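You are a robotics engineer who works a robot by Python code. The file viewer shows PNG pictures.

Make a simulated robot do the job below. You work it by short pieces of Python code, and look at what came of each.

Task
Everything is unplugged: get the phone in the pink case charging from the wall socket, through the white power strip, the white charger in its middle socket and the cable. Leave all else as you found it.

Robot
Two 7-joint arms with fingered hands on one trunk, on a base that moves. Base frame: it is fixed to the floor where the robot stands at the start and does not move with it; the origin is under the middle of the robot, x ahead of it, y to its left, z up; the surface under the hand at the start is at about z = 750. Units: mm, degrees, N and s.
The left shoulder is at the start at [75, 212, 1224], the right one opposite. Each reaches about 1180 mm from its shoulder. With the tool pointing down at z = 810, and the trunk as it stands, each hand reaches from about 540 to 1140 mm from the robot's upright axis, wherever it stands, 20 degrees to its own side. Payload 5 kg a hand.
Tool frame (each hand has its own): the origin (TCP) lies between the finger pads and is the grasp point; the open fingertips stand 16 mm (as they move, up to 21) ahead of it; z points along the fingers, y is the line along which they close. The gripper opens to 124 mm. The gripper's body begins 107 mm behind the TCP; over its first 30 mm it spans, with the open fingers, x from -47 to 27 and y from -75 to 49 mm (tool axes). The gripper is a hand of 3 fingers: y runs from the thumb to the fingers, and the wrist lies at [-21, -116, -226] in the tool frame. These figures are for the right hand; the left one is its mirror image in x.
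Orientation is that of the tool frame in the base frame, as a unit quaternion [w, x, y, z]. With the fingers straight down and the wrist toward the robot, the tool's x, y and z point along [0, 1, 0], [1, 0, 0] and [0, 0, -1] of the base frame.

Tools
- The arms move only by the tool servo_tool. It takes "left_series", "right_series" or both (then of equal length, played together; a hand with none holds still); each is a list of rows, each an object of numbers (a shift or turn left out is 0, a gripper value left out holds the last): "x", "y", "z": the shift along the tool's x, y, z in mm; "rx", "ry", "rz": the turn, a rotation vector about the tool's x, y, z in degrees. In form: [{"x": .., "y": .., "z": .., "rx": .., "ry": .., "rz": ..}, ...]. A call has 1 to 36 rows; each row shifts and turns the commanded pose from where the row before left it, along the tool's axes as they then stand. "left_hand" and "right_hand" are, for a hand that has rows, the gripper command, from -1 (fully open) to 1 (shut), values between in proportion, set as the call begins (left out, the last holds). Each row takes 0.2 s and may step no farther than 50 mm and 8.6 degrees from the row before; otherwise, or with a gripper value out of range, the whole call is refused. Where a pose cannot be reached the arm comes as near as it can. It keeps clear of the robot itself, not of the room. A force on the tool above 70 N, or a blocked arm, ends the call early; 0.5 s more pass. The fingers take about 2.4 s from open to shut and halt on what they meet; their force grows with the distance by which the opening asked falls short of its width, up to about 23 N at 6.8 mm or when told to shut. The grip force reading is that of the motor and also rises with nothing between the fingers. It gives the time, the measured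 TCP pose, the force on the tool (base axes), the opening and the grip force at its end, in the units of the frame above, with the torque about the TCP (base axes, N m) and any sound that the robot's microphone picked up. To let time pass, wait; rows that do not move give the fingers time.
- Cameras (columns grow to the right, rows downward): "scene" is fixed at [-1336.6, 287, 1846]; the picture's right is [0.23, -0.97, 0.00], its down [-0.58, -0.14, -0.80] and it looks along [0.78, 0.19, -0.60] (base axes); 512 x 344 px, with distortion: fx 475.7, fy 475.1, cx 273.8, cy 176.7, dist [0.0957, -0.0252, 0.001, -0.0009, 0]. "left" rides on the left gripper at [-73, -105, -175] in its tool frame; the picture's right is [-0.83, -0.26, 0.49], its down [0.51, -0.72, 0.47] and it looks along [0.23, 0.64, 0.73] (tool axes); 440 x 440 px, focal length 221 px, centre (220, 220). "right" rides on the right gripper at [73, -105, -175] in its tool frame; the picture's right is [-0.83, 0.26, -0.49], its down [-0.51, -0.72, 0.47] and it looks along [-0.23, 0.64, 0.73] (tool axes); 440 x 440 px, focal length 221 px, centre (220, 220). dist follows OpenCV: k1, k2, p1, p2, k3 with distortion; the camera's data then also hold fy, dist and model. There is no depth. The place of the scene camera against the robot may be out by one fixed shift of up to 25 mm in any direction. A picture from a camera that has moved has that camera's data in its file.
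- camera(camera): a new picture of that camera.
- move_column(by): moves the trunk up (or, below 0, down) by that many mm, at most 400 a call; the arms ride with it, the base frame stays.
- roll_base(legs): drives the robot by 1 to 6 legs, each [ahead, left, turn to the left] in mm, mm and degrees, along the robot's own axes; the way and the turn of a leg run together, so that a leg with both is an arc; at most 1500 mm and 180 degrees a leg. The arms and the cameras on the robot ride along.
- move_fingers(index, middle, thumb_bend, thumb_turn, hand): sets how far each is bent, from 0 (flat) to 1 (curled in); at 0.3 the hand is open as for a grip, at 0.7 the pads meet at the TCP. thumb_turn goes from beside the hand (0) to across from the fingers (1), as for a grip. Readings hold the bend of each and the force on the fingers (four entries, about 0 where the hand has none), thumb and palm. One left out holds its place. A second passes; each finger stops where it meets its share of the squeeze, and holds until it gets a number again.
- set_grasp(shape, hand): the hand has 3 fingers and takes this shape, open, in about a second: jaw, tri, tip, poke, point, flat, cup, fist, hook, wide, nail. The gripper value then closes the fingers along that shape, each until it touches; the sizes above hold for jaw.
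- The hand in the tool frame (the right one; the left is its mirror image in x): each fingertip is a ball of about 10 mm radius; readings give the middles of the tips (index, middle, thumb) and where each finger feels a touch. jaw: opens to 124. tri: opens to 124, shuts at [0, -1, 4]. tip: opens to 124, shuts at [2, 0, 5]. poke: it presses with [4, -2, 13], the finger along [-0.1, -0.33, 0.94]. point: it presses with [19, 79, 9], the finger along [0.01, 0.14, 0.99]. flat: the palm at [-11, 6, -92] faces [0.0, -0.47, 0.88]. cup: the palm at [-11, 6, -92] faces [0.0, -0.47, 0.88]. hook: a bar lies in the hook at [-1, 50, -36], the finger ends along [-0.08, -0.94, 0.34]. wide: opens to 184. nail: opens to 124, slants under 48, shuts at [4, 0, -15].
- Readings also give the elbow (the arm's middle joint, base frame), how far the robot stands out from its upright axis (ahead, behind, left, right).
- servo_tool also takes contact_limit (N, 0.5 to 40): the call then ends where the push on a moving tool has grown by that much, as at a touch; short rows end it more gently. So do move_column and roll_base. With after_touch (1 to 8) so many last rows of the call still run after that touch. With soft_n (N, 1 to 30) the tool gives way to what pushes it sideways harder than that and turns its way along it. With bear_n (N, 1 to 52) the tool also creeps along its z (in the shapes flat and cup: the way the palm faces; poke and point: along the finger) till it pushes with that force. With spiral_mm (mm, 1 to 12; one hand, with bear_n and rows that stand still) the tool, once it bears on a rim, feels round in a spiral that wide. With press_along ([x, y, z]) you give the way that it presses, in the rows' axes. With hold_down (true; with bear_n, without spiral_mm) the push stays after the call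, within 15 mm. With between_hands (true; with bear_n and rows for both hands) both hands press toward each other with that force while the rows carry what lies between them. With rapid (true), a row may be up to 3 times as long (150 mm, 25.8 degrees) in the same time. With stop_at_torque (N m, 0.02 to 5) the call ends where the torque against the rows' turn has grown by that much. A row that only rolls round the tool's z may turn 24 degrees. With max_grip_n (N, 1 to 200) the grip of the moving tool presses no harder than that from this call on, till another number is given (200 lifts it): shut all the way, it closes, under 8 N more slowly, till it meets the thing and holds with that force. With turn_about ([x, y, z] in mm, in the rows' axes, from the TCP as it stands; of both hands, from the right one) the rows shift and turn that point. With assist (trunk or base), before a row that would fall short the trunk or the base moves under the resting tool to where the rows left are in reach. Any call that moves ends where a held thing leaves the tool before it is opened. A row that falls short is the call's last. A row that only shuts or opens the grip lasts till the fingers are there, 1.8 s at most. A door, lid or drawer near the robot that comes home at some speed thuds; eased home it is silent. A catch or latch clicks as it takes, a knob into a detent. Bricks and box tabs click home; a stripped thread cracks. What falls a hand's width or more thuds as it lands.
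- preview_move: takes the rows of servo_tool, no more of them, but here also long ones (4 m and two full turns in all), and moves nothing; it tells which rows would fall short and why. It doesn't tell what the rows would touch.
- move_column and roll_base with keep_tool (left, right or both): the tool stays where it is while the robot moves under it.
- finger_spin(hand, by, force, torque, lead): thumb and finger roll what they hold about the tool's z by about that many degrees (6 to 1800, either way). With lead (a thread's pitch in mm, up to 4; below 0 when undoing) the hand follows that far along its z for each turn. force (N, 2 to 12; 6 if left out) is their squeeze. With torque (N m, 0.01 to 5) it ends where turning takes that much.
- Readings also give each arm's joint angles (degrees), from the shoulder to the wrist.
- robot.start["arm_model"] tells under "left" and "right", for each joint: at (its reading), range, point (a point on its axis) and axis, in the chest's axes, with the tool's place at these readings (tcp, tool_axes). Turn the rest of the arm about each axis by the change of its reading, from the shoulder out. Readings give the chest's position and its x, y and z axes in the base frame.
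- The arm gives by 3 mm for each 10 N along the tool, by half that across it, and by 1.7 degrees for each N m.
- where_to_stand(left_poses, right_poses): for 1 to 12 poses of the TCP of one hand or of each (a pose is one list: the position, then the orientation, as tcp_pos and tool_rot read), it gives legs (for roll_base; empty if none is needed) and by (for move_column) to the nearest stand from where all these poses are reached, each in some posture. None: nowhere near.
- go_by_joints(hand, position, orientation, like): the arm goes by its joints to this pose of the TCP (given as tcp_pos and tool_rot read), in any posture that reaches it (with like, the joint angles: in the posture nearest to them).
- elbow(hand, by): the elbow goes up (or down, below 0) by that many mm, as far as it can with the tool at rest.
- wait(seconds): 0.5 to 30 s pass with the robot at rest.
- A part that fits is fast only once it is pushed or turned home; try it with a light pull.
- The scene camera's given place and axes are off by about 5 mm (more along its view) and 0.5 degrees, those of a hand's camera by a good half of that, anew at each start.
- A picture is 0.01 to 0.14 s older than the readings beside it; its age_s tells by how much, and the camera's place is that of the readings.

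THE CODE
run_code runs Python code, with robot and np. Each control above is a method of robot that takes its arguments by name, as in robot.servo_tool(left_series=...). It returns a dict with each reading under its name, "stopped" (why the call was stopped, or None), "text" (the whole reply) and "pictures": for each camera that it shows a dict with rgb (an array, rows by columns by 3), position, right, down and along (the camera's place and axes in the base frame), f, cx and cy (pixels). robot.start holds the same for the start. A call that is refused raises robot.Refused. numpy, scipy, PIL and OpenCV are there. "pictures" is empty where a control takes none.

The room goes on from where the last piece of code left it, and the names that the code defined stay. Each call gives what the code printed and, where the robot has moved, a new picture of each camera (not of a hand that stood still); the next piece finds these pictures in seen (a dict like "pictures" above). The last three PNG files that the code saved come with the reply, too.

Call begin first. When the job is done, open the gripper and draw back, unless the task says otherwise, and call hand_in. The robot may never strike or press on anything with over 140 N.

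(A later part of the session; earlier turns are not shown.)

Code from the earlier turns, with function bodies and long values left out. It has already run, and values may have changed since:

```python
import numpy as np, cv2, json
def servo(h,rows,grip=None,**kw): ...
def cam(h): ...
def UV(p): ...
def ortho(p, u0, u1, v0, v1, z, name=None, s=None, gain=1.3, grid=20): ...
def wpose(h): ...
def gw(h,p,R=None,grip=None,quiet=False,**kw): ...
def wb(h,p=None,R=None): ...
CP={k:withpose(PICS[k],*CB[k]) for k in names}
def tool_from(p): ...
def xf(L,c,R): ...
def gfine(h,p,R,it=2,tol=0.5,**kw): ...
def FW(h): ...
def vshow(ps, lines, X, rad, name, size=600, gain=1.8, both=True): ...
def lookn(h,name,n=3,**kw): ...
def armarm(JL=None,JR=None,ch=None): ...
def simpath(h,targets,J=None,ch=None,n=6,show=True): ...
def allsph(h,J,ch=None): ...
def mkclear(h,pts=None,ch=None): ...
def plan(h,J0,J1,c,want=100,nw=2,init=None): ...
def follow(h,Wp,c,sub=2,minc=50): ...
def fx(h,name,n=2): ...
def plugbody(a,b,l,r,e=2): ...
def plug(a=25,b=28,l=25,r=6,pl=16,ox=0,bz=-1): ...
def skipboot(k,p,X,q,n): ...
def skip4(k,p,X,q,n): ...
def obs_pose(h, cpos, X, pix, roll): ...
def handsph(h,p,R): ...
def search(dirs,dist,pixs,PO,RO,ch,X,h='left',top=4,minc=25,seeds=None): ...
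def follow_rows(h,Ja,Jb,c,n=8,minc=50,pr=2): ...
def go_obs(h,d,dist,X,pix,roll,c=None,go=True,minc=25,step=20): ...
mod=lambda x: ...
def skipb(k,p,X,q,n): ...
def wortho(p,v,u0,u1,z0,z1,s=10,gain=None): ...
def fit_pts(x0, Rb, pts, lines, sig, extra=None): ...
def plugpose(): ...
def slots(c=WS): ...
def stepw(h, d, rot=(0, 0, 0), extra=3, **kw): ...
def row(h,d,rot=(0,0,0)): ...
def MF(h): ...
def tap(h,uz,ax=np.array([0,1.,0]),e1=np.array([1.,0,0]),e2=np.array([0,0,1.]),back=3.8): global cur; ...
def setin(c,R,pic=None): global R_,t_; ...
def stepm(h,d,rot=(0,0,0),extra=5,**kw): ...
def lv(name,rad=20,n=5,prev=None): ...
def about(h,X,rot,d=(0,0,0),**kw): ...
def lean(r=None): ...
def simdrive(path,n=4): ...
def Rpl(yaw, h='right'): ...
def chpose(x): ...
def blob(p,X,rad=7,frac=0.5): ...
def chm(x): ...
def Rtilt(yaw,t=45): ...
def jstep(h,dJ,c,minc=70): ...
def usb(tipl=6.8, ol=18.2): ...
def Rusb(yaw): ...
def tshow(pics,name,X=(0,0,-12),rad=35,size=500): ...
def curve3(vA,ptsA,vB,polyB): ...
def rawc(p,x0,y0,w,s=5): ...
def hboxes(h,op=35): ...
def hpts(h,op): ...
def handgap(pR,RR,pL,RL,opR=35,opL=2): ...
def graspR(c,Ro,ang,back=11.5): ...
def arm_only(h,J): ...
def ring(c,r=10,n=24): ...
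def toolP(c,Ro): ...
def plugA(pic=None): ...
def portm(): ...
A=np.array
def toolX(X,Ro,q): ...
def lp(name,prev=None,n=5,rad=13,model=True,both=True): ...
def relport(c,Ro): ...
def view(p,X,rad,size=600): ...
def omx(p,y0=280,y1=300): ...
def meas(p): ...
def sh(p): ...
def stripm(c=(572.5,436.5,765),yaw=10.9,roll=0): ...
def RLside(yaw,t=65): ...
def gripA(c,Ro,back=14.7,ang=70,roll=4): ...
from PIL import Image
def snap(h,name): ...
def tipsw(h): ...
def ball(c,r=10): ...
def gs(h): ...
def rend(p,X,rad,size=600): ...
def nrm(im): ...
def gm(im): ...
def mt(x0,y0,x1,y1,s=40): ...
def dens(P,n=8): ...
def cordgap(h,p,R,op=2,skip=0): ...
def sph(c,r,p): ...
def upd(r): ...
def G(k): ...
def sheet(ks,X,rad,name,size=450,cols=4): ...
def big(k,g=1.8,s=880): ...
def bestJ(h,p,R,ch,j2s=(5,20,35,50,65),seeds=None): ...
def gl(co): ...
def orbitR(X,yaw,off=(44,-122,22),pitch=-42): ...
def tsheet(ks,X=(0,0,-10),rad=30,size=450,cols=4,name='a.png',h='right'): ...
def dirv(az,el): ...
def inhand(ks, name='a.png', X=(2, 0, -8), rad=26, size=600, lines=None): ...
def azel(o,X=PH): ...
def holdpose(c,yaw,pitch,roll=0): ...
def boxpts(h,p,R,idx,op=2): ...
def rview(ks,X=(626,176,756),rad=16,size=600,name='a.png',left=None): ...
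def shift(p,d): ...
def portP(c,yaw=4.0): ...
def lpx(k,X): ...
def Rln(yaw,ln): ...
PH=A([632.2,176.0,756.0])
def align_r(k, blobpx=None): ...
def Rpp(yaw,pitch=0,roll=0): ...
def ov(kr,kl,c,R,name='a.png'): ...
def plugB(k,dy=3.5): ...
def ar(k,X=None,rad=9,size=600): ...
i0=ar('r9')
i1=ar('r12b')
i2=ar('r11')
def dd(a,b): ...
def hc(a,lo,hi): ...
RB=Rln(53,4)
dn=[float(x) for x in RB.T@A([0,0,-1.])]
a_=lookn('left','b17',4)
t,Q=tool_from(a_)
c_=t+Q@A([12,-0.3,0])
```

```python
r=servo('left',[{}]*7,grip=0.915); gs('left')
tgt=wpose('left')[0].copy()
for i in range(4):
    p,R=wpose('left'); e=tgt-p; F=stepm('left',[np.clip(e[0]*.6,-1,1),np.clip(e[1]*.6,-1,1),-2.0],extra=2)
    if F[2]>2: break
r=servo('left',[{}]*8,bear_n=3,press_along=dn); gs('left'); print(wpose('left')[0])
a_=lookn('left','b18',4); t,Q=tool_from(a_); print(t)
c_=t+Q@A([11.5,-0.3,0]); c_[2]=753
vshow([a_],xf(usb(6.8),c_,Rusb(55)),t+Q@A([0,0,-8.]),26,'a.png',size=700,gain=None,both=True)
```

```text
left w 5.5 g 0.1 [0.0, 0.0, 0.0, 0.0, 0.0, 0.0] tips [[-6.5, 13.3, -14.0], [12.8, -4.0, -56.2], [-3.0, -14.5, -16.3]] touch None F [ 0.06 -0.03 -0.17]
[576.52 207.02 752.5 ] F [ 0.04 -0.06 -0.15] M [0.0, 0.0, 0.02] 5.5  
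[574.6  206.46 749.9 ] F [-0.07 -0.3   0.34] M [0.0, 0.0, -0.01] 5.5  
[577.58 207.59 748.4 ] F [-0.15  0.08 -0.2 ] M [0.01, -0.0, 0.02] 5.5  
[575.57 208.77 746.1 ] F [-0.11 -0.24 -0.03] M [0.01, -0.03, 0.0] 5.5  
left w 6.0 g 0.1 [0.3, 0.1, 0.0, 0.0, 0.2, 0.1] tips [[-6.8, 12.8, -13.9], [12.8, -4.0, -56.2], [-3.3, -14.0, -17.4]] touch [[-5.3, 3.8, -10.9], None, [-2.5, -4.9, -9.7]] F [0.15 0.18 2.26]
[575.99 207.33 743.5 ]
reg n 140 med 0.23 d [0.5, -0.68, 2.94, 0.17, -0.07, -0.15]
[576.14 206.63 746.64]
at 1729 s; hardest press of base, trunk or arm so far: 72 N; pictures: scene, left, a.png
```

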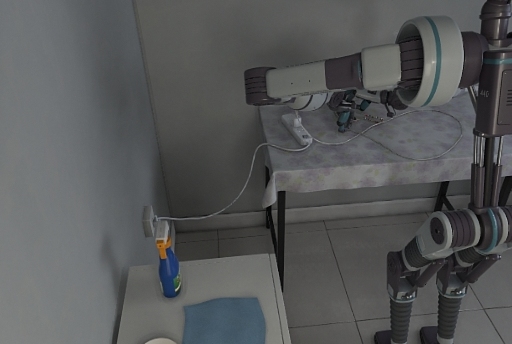

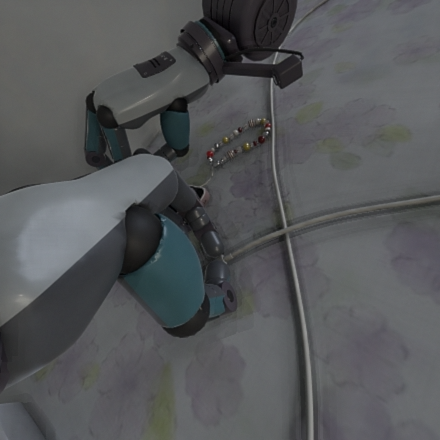

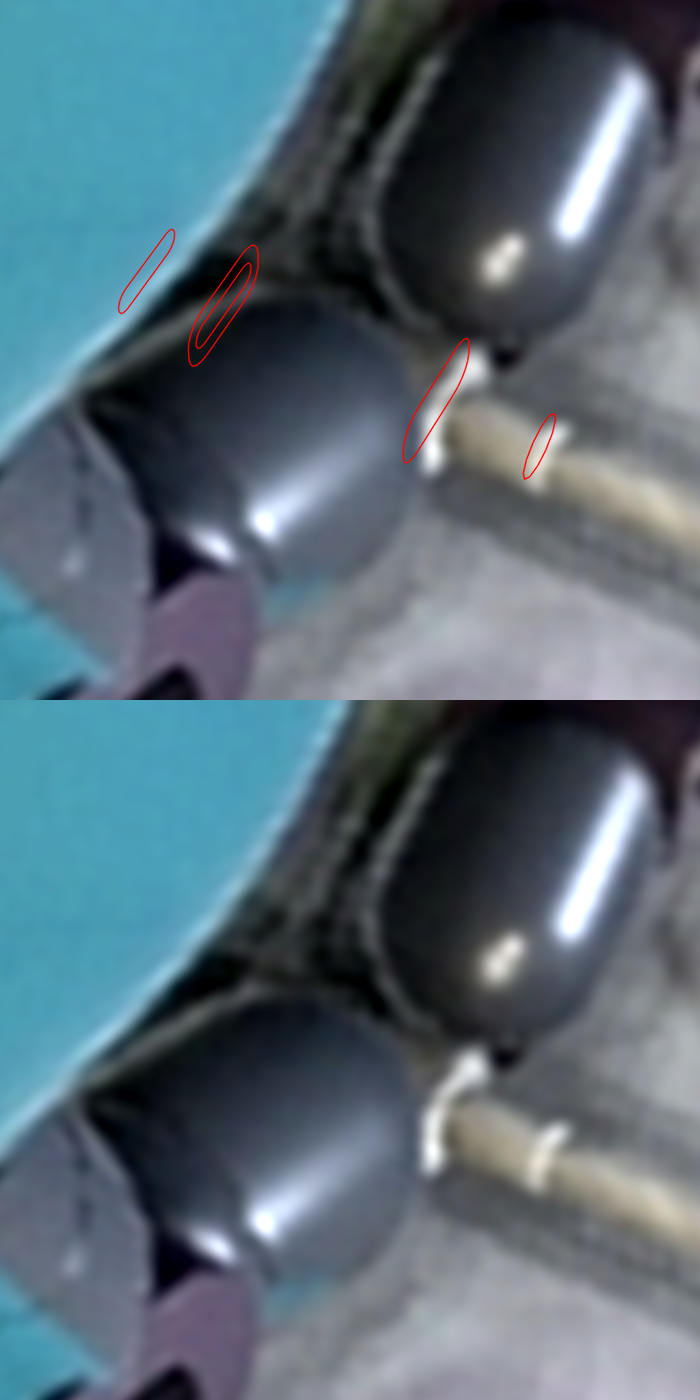

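```python
r=servo('left',[{}]*10,1.0,bear_n=4,press_along=dn,max_grip_n=5); gs('left'); print(wpose('left')[0],r['stopped'])
def swing_in(ln=4):
    p,R=wpose('left')
    gw('left',p+[0,0,8],R,step=4,quiet=True)
    gw('left',[580,190,753],Rln(30,ln),step=5,astep=2.5,quiet=True)
    gw('left',[588,176,752],Rln(0,ln),step=5,astep=2.5,quiet=True)
    gw('left',[602,175,749],Rln(-5,ln),step=4,contact_limit=3); gs('left'); print(armarm(),FW('right'))
swing_in()
fx('right','r13',10); lookn('left','r13l',4)
rview(['r10','r13'],X=(620,176,756),rad=14,left='r13l')
```

```text
left w 2.0 g 4.9 [6.2, 0.0, 0.0, 0.1, 5.8, 0.0] tips [[-5.9, 10.9, -13.4], [12.2, -3.7, -68.7], [-2.5, -12.2, -16.0]] touch [[-4.2, 4.2, -10.5], None, [-2.1, -3.9, -8.9]] F [ 0.94 -0.17  3.9 ]
[576.1  207.61 743.8 ] None
left uvz [602.04 175.24 750.  ] F [ 0.56 -0.21 -0.6 ] M [-0.01, -0.02, 0.0] w 1.2 g 4.7 stop: None
    err [0.04 0.24 1.  ] [0.09 0.03 0.13] J [83.1, 46.2, -89.2, 84.2, 111.3, -55.1, -71.5] elbow [ 319.23  530.18 1138.  ]
left w 1.2 g 4.7 [6.6, 0.0, 0.0, 0.1, 6.3, 0.0] tips [[-5.9, 10.9, -13.4], [12.2, -3.7, -68.7], [-2.5, -12.2, -16.0]] touch [[-4.2, 4.1, -9.9], None, [-4.0, -5.3, -7.3]] F [ 0.56 -0.21 -0.6 ]
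(41, 'hand', 'hand') [-0.57 -1.82 10.5 ]
reg n 153 med 0.15 d [0.93, -0.6, 0.74, 0.15, -0.01, -0.12]
at 1740 s; hardest press of base, trunk or arm so far: 72 N; pictures: scene, left, a.png
```

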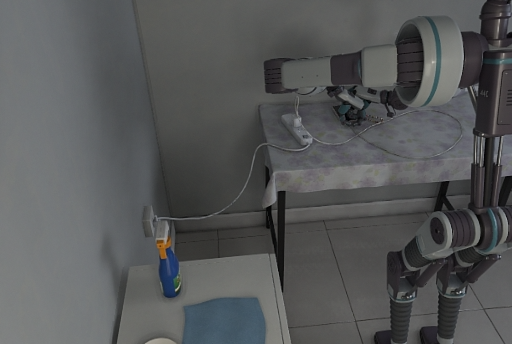

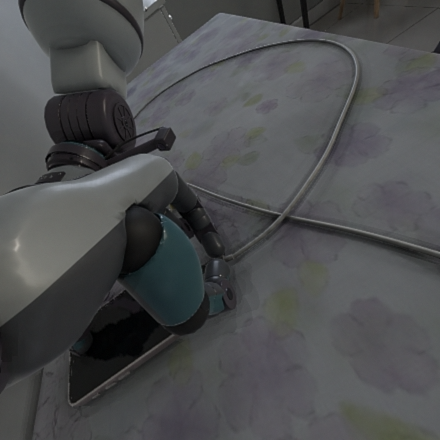

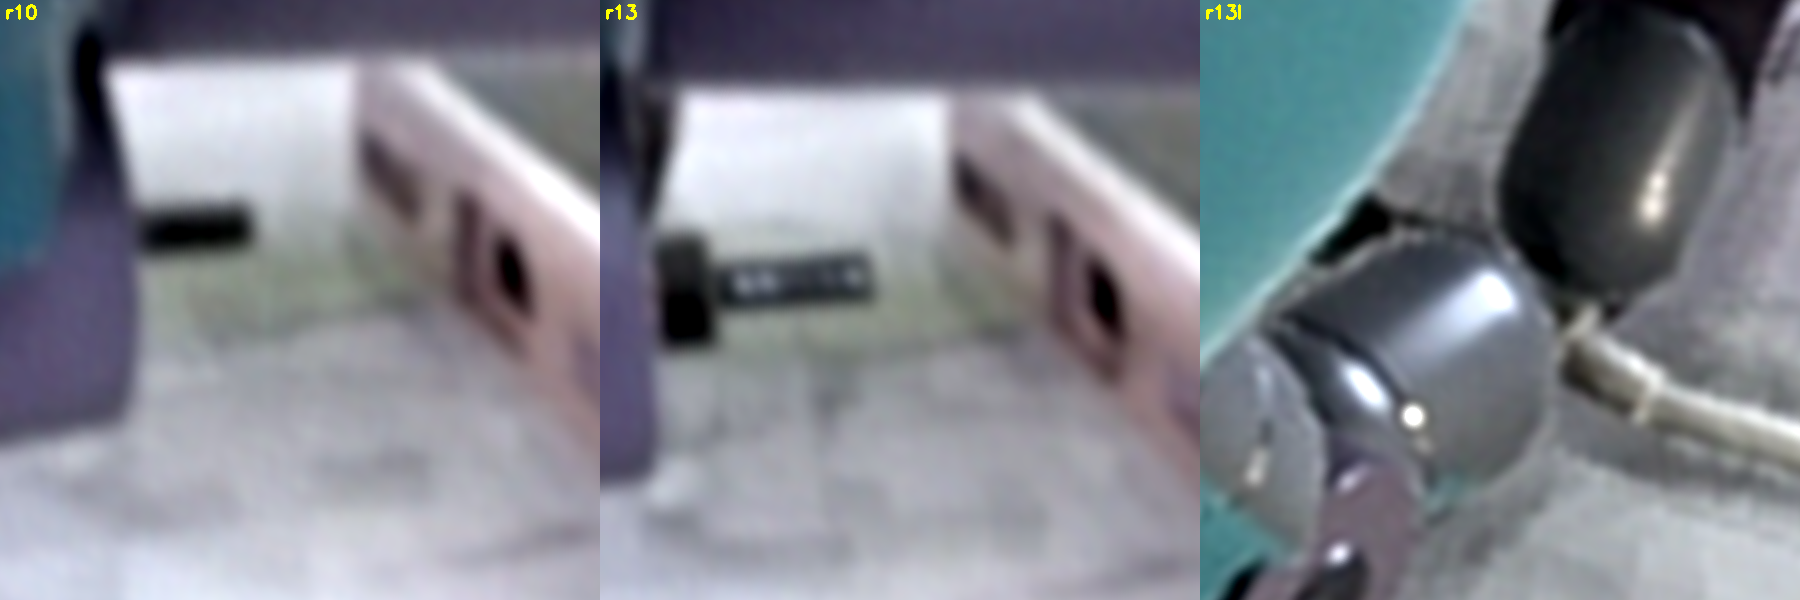

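```python
wayb=[(A([585,176,762.]),Rln(2,2)),(A([545,170,778.]),Rln(20,0)),(A([505,125,780.]),Rln(35,0)),(A([475,70,770.]),Rln(42,0)),(A([482,77,752.]),Rln(42,0))]
J=None
for w in wayb:
    J=simpath('left',[w],J); print('    ',armarm(JL=J),handgap(*wpose('right'),*w,2,22))
```

```text
[585. 176. 762.] [ 83.  51. -90.  92. 107. -48. -62.] err 0.0 elb [ 294.  555. 1151.] worst (15, 'arc', 'fore')
     (62, 'hand', 'hand') (np.float64(34.75907985702131), 4)
[545. 170. 778.] [ 84.  58. -94. 106.  85. -35. -28.] err 0.0 elb [ 255.  593. 1173.] worst (22, 'arc', 'fore')
     (101, 'hand', 'hand') (np.float64(62.142968230242), 2)
[505. 125. 780.] [ 76.  57. -89. 117.  53. -38.  13.] err 0.0 elb [ 238.  592. 1143.] worst (39, 'arc', 'fore')
     (106, 'hand', 'cam') (np.float64(48.99909048055747), 2)
[475.  70. 770.] [ 69.  52. -85. 121.  36. -46.  31.] err 0.0 elb [ 242.  566. 1096.] worst (55, 'arc', 'fore')
     (92, 'hand', 'cam') (np.float64(42.64972359250907), 2)
[482.  77. 752.] [ 69.  52. -85. 119.  36. -44.  30.] err 0.0 elb [ 240.  565. 1092.] worst (60, 'arc', 'fore')
     (81, 'hand', 'cam') (np.float64(38.56495104096629), 2)
at 1740 s; hardest press of base, trunk or arm so far: 72 N; pictures: none, as the robot has not moved
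```

```python
for w in wayb: r=gw('left',*w,step=8,astep=2.5,quiet=True)
RB=Rln(42,0)
r=servo('left',[{}]*6,bear_n=2); gs('left')
r=servo('left',[{}]*5,grip=0.62)
r=servo('left',[dict(z=-8)]*3)
gw('left',[510,108,786],Rpl(40,'left'),step=12,astep=4); print(armarm(),FW('right'))
lookn('left','b19',5)
Image.fromarray(np.hstack([ortho(CP['b19'],450,520,50,120,753,s=12,gain=1.8,grid=10),ortho(CP['b19'],290,710,-200,220,753,s=2,gain=1.8,grid=50)])).save('a.png')
```

```text
left w 1.2 g 4.6 [7.5, 0.0, 0.0, 0.0, 6.2, 0.1] tips [[-5.9, 10.9, -13.4], [12.2, -3.7, -68.7], [-2.5, -12.2, -16.0]] touch [[-4.5, 4.3, -8.2], None, [-2.8, -5.0, -6.0]] F [0.01 0.04 0.16]
left uvz [511.85 108.59 786.3 ] F [-0.35  0.77 -0.8 ] M [-0.01, 0.01, -0.01] w 24.3 g 0.0 stop: None
    err [1.85 0.59 0.3 ] [-0.09 -0.13  0.01] J [75.8, 55.6, -87.7, 117.6, 45.6, -40.8, 22.9] elbow [ 243.    586.27 1132.7 ]
(97, 'hand', 'cam') [-0.15 -0.69 10.2 ]
reg n 327 med 0.29 d [-0.0, -1.02, 1.34, 0.3, -0.03, -0.07]
at 1755 s; hardest press of base, trunk or arm so far: 72 N; pictures: scene, left, a.png
```

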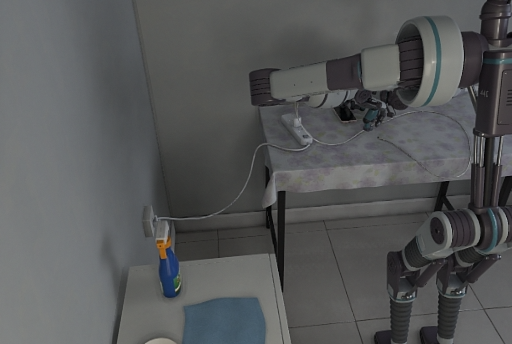

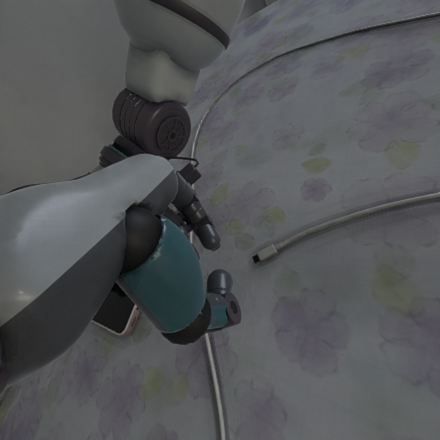

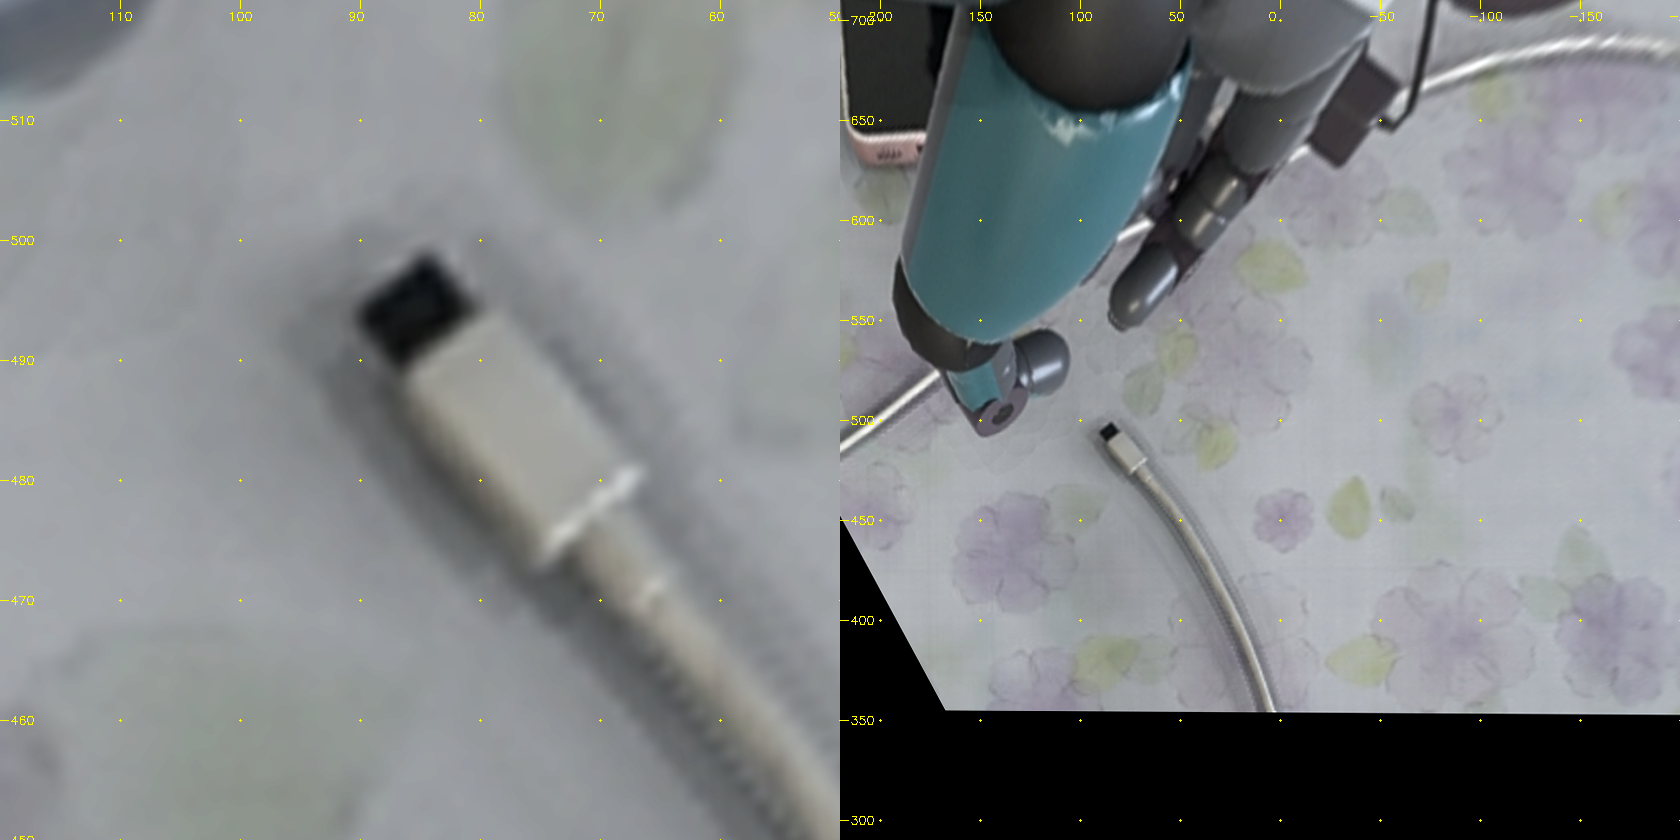

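```python
a=np.mean([cam('scene')['rgb'].astype(np.float32) for i in range(4)],0)
Image.fromarray(nrm(cv2.resize(a[95:215,280:500],None,fx=7,fy=7,interpolation=cv2.INTER_LANCZOS4))).save('b.png')
gw('left',[520,60,786],Rpl(10,'left'),step=12,astep=4); print(armarm()); lookn('left','b20',5)
gw('left',[490,125,786],Rpl(72,'left'),step=12,astep=5); print(armarm()); lookn('left','b21',5)
cB=A([491.0,82.6,753.0]); yB=40.5
for k in ('b19','b20','b21'): print(UV(CP[k]['position']))
vshow([CP[k] for k in ('b19','b20','b21')],xf(usb(6.8),cB,Rusb(yB)),cB-[8,7,0],22,'a.png',size=600,gain=None,both=True)
```

```text
left uvz [518.99  60.06 785.5 ] F [-0.12  0.26  0.2 ] M [0.02, -0.01, 0.01] w 24.3 g 0.1 stop: None
    err [-1.01  0.06 -0.5 ] [ 0.1  -0.12 -0.13] J [87.1, 47.9, -97.5, 108.4, 80.8, -37.0, -24.0] elbow [ 316.99  542.53 1159.  ]
(61, 'hand', 'cam')
reg n 183 med 0.12 d [-0.23, -0.68, 0.41, 0.11, -0.04, -0.07]
left uvz [489.15 125.57 786.4 ] F [0.3  0.53 0.8 ] M [-0.02, 0.02, -0.03] w 24.3 g 0.0 stop: None
    err [-0.85  0.57  0.4 ] [0.16 0.2  0.19] J [64.8, 55.0, -80.0, 125.7, 20.1, -62.5, 63.2] elbow [ 213.76  580.82 1089.5 ]
(122, 'hand', 'cam')
reg n 278 med 0.15 d [0.58, -1.46, 0.09, -0.14, -0.05, -0.41]
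[389.12 140.83 961.52]
[430.05 148.23 960.53]
[368.35  88.02 961.35]
at 1760 s; hardest press of base, trunk or arm so far: 72 N; pictures: scene, left, b.png, a.png
```

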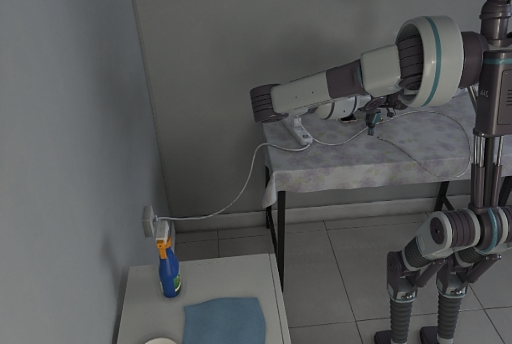

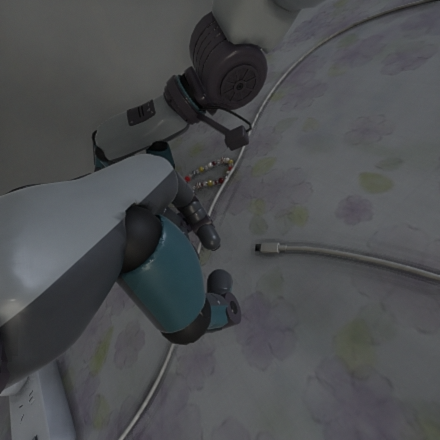

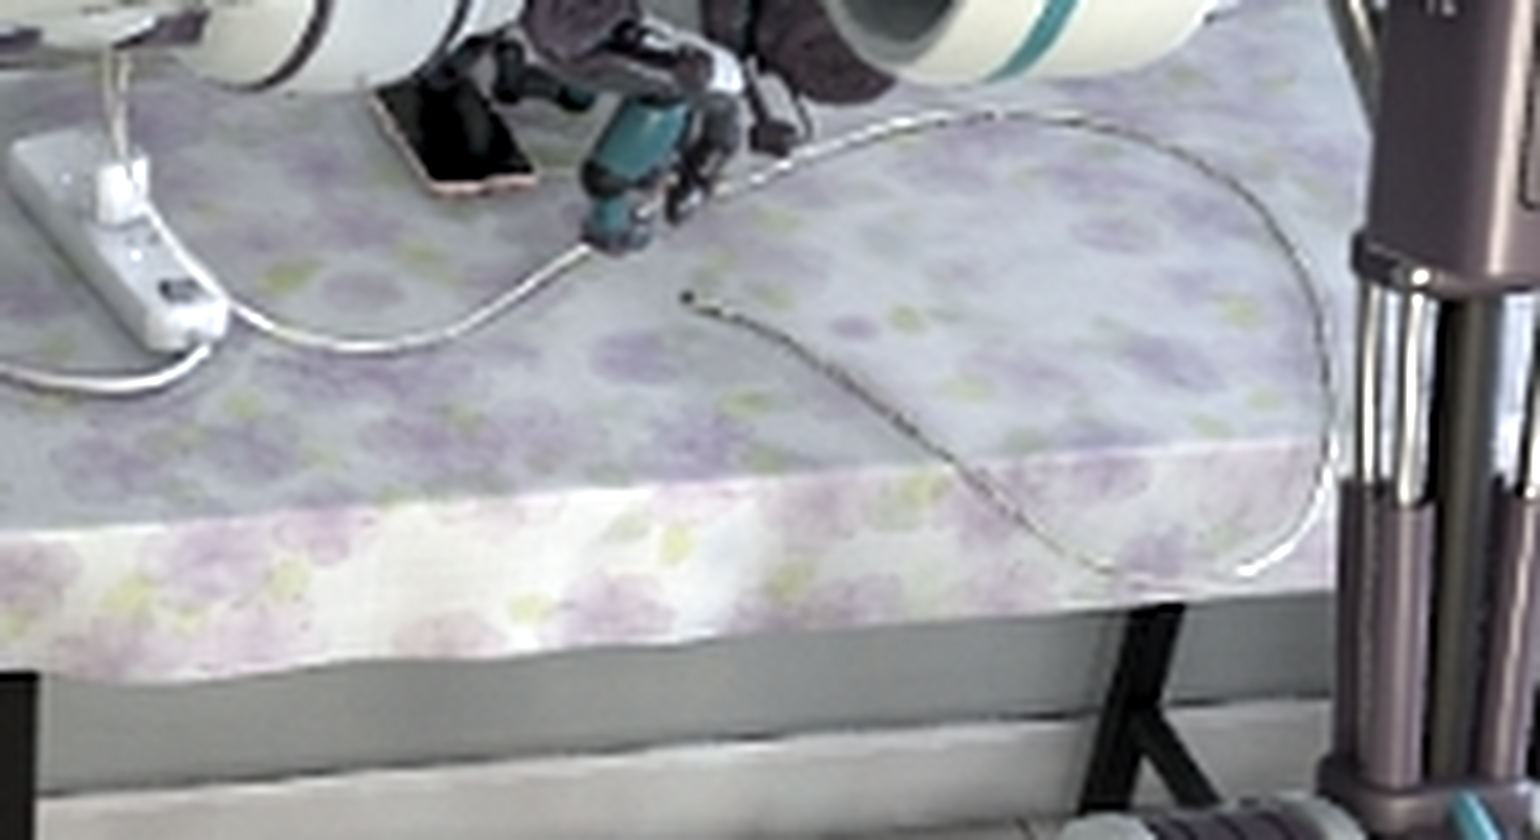

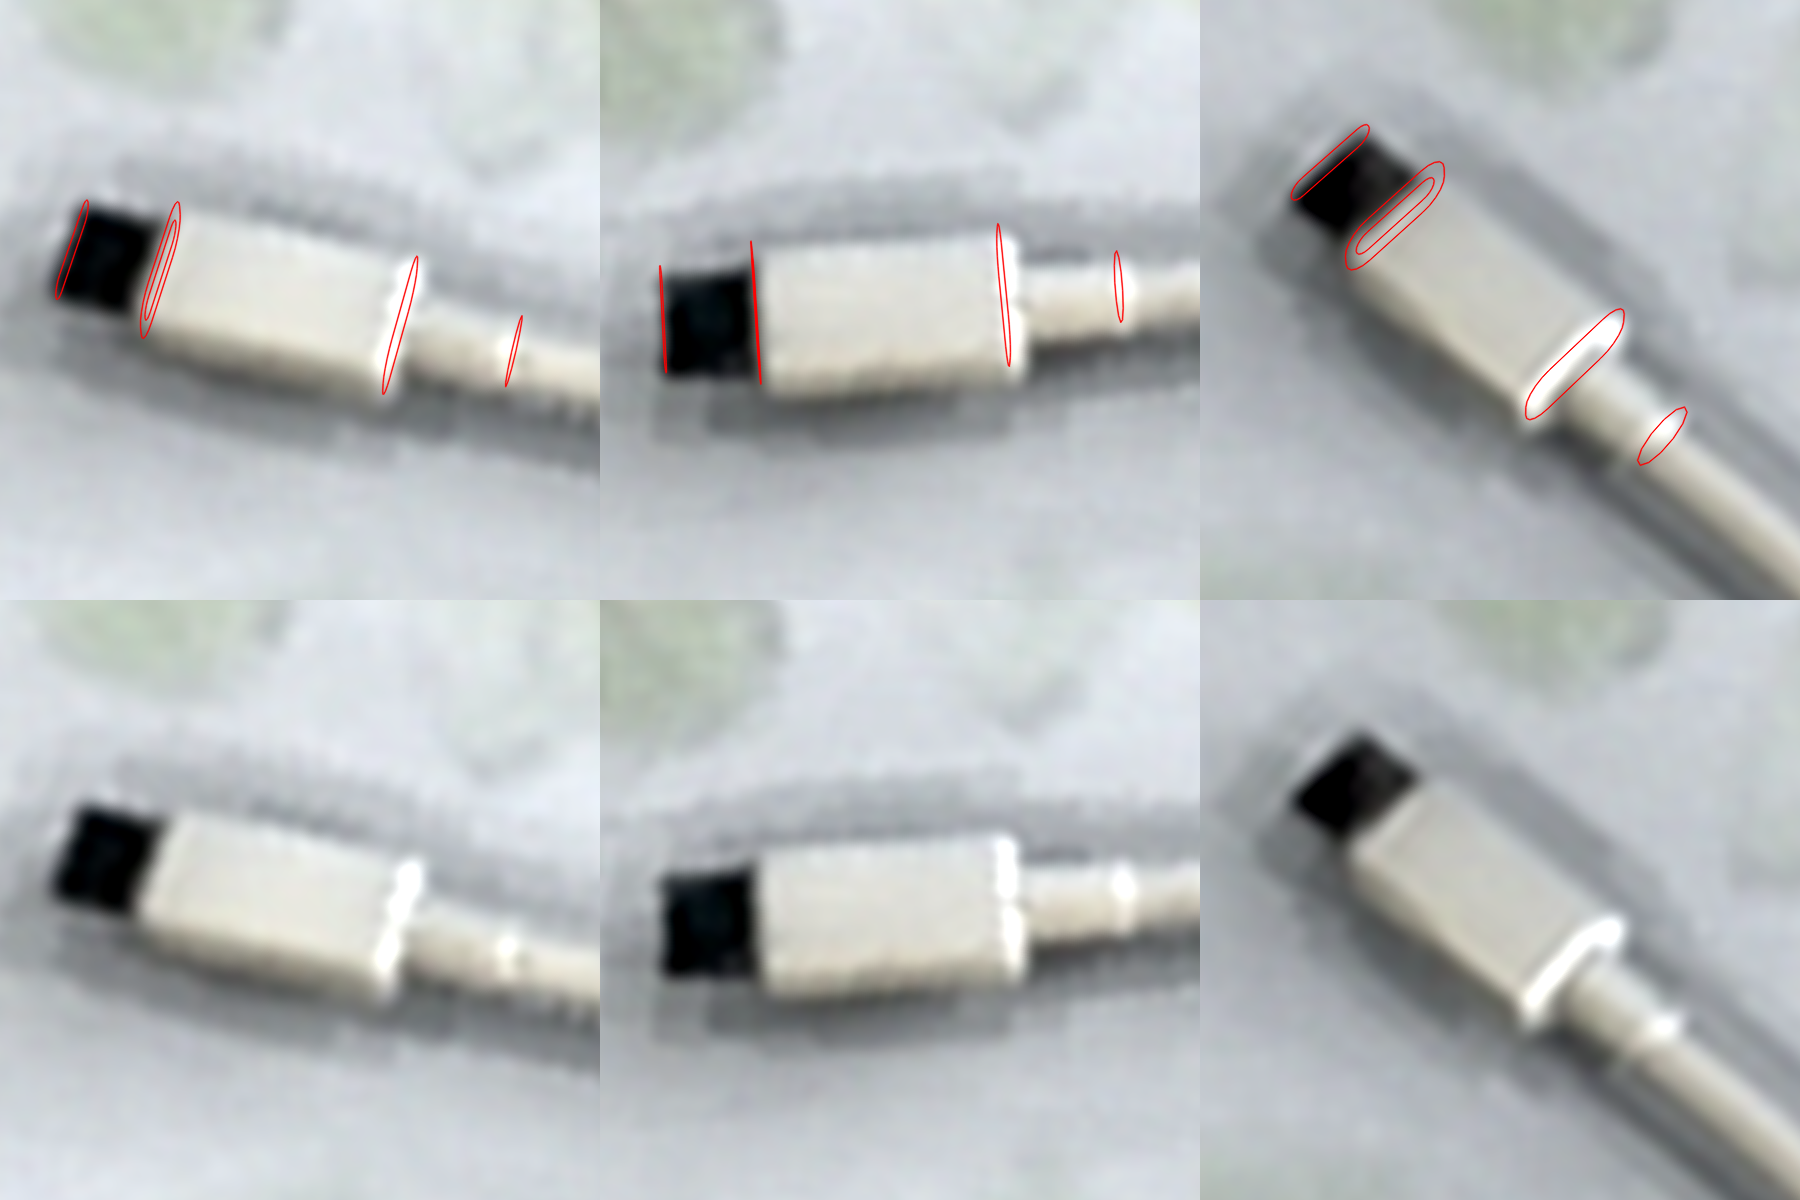

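```python
cB=A([490.8,82.8,753.0]); yB=40.5; RB=Rpl(yB,'left')
pB=cB-RB@A([11.5,-0.5,-6.6])
r=servo('left',[{}]*3,grip=0.66)
gw('left',pB+[0,0,30],RB,step=12,astep=5)
gw('left',pB+[0,0,13],RB,step=6,contact_limit=3)
gfine('left',pB+[0,0,8],RB,contact_limit=3)
r=servo('left',[{}]*10,bear_n=3); gs('left')
a_=lookn('left','b22',3); t,Q=tool_from(a_); print(t,Q.T@(cB-t))
r=servo('left',[{}]*12,1.0,bear_n=3,max_grip_n=5); gs('left'); print(wpose('left')[0])
lookn('left','b23',3)
r=servo('left',[dict(z=-6)]*2+[{}]*3); gs('left')
def touches(h='left',n=6):
    T=[]
    for i in range(n):
        r=servo(h,[{}]); tt=r.get(h+'_touch')
        if tt and tt[0] and tt[2]: T.append([tt[0],tt[2]])
    T=np.mean(T,0); d=T[0]-T[1]; print('touch',T.round(1).tolist(),'roll',round(np.degrees(np.arctan2(d[2],d[1])),1),'w',r[h+'_width'])
touches()
lookn('left','b24',3); inhand(['b3','b22','b24'])
```

```text
left uvz [483.65  76.08 774.8 ] F [-0.01 -0.32 -0.4 ] M [-0.02, 0.02, -0.02] w 21.2 g 0.1 stop: None
    err [ 1.27  1.13 -1.6 ] [-0.03 -0.47 -0.39] J [74.1, 53.1, -89.0, 120.4, 37.4, -43.7, 30.6] elbow [ 254.54  573.12 1113.7 ]
left uvz [481.45  73.6  758.9 ] F [ 0.12 -0.26  0.9 ] M [-0.0, 0.02, -0.01] w 21.2 g 0.1 stop: None
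    err [-0.93 -1.36 -0.5 ] [-0.15  0.21  0.28] J [73.6, 52.5, -90.0, 119.1, 36.4, -42.7, 31.8] elbow [ 258.8   567.37 1108.9 ]
fine: left over [-0.12, 0.46, -0.26] [-0.09, -0.14, 0.15]
left w 21.9 g 0.0 [0.0, 0.1, 0.0, 0.1, 0.0, 0.0] tips [[-5.0, 20.2, -14.5], [12.4, -5.2, -55.4], [-3.5, -21.4, -17.6]] touch None F [0.02 0.2  1.21]
reg n 299 med 0.14 d [0.43, -0.66, 1.01, 0.24, 0.06, -0.0]
[482.37  74.73 746.45] [11.64 -0.57 -6.57]
left w 2.8 g 5.1 [4.2, 0.1, 0.0, 0.1, 5.0, 0.0] tips [[-5.8, 10.2, -13.6], [12.6, -2.4, -69.4], [-3.1, -13.8, -16.5]] touch [[-0.5, 3.7, -6.4], None, [-1.4, -5.2, -8.6]] F [ 1.3  -0.64  2.66]
[484.35  75.93 746.1 ]
reg n 297 med 0.38 d [1.48, -3.39, 2.55, 0.23, -0.23, -0.07]
left w 2.4 g 5.0 [4.3, 0.0, 0.1, 0.0, 5.1, 0.0] tips [[-5.8, 10.2, -13.6], [12.6, -2.4, -69.4], [-3.1, -13.8, -16.5]] touch [[-1.0, 4.3, -7.3], None, [-1.0, -4.9, -7.2]] F [-0.17 -0.01  0.08]
touch [[-1.0, 3.7, -7.2], [-1.1, -6.2, -7.0]] roll -1.2 w 2.4
reg n 307 med 0.45 d [0.63, -2.32, 2.77, 0.07, -0.15, 0.09]
at 1775 s; hardest press of base, trunk or arm so far: 72 N; pictures: scene, left, a.png
```

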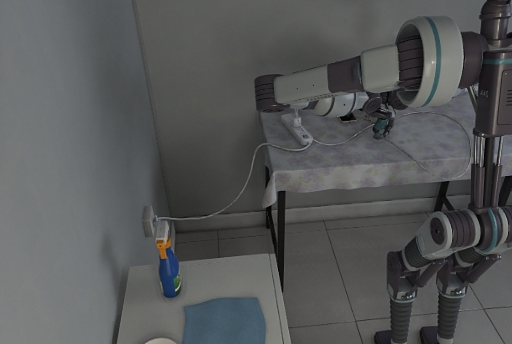

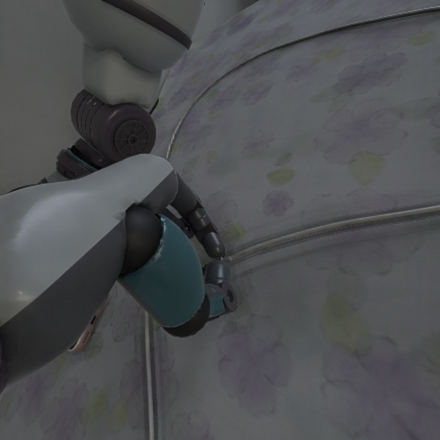

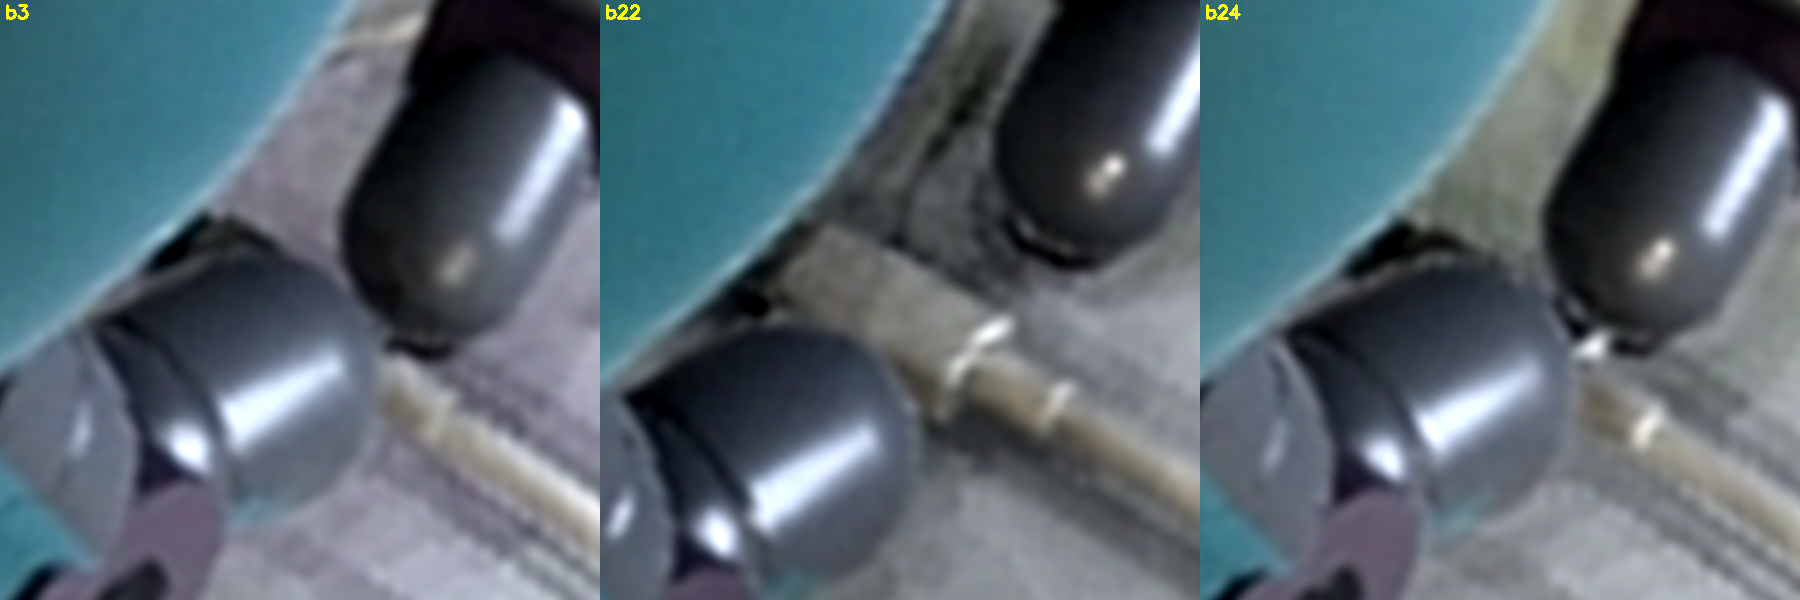

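```python
for w in [(A([490,95,768.]),Rln(38,0)),(A([515,150,769.]),Rln(25,0)),(A([550,175,766.]),Rln(8,1)),(A([585,176,758.]),Rln(-2,2)),(A([601,175,750.]),Rln(-4,3))]:
    r=gw('left',*w,step=6,astep=2,quiet=True)
    if r['stopped']: print(r['stopped']); break
wb('left'); touches(); print(armarm(),FW('right'))
fx('right','r14',10); lookn('left','r14l',4)
rview(['r13','r14'],X=(620,176,756),rad=14,left='r14l')
```

```text
left uvz [599.6  176.14 750.2 ] F [ 1.16 -0.32  0.6 ] M [-0.01, 0.03, 0.01] w 2.2 g 4.7 stop: None J [86.2, 47.2, -93.9, 86.1, 113.2, -51.1, -71.4] elbow [ 318.86  536.93 1153.4 ]
touch [[-2.8, 3.6, -7.1], [-1.8, -5.9, -7.1]] roll -0.2 w 2.1
(45, 'hand', 'hand') [-1.74 -0.95 10.5 ]
reg n 154 med 0.29 d [2.17, -0.66, 3.63, 0.17, -0.43, 0.31]
at 1786 s; hardest press of base, trunk or arm so far: 72 N; pictures: scene, left, a.png
```

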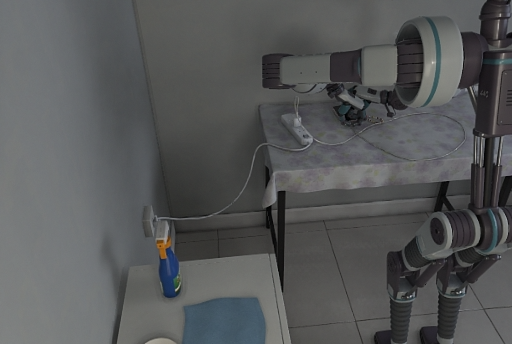

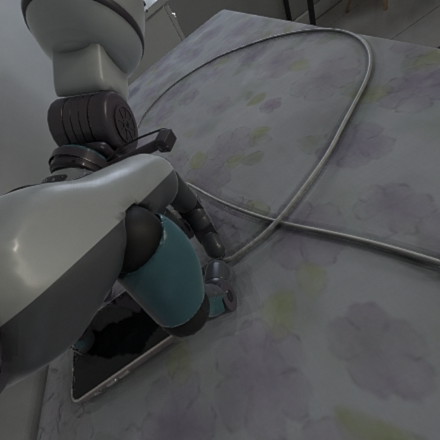

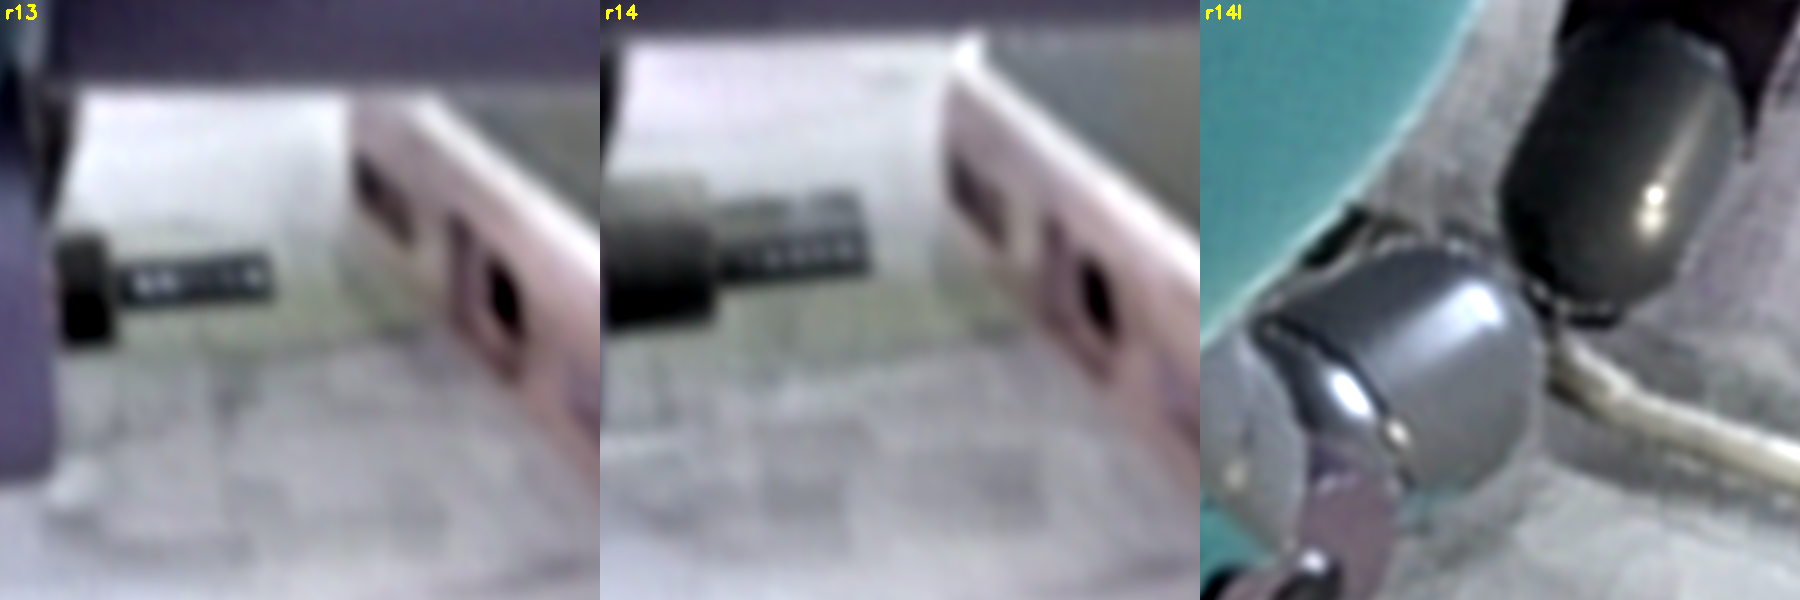

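```python
stepm('left',[3.5,-0.5,-1.3],extra=2); stepm('left',[3.0,-0.5,-1.2],extra=5)
fx('right','r15',10); lookn('left','r15l',5,prior=2.0)
tB=A([13.0,-2.0,-7.6])
def plugB(k,dy=3.0,pit=2):
    t,Q=tool_from(CP[k]); x=Q[:,0]; return t+Q@tB,Rpp(np.degrees(np.arctan2(x[1],x[0]))+dy,pit)
c_,R_B=plugB('r15l'); print(c_,c_+R_B[:,2]*6.8,R_B[:,2])
ov('r15','r15l',c_,R_B)
```

```text
[604.11 175.64 750.1 ] F [-0.01 -0.23  0.26] M [0.04, 0.0, -0.02] 2.1  
[606.84 175.8  746.6 ] F [-0.09 -0.1  -0.18] M [0.02, 0.03, 0.02] 2.1  
reg n 150 med 0.3 d [2.18, -0.5, 4.07, 0.2, -0.34, 0.27]
[622.05 176.12 758.29] [628.84 176.06 758.52] [ 1.   -0.01  0.03]
at 1788 s; hardest press of base, trunk or arm so far: 72 N; pictures: scene, left, a.png
```

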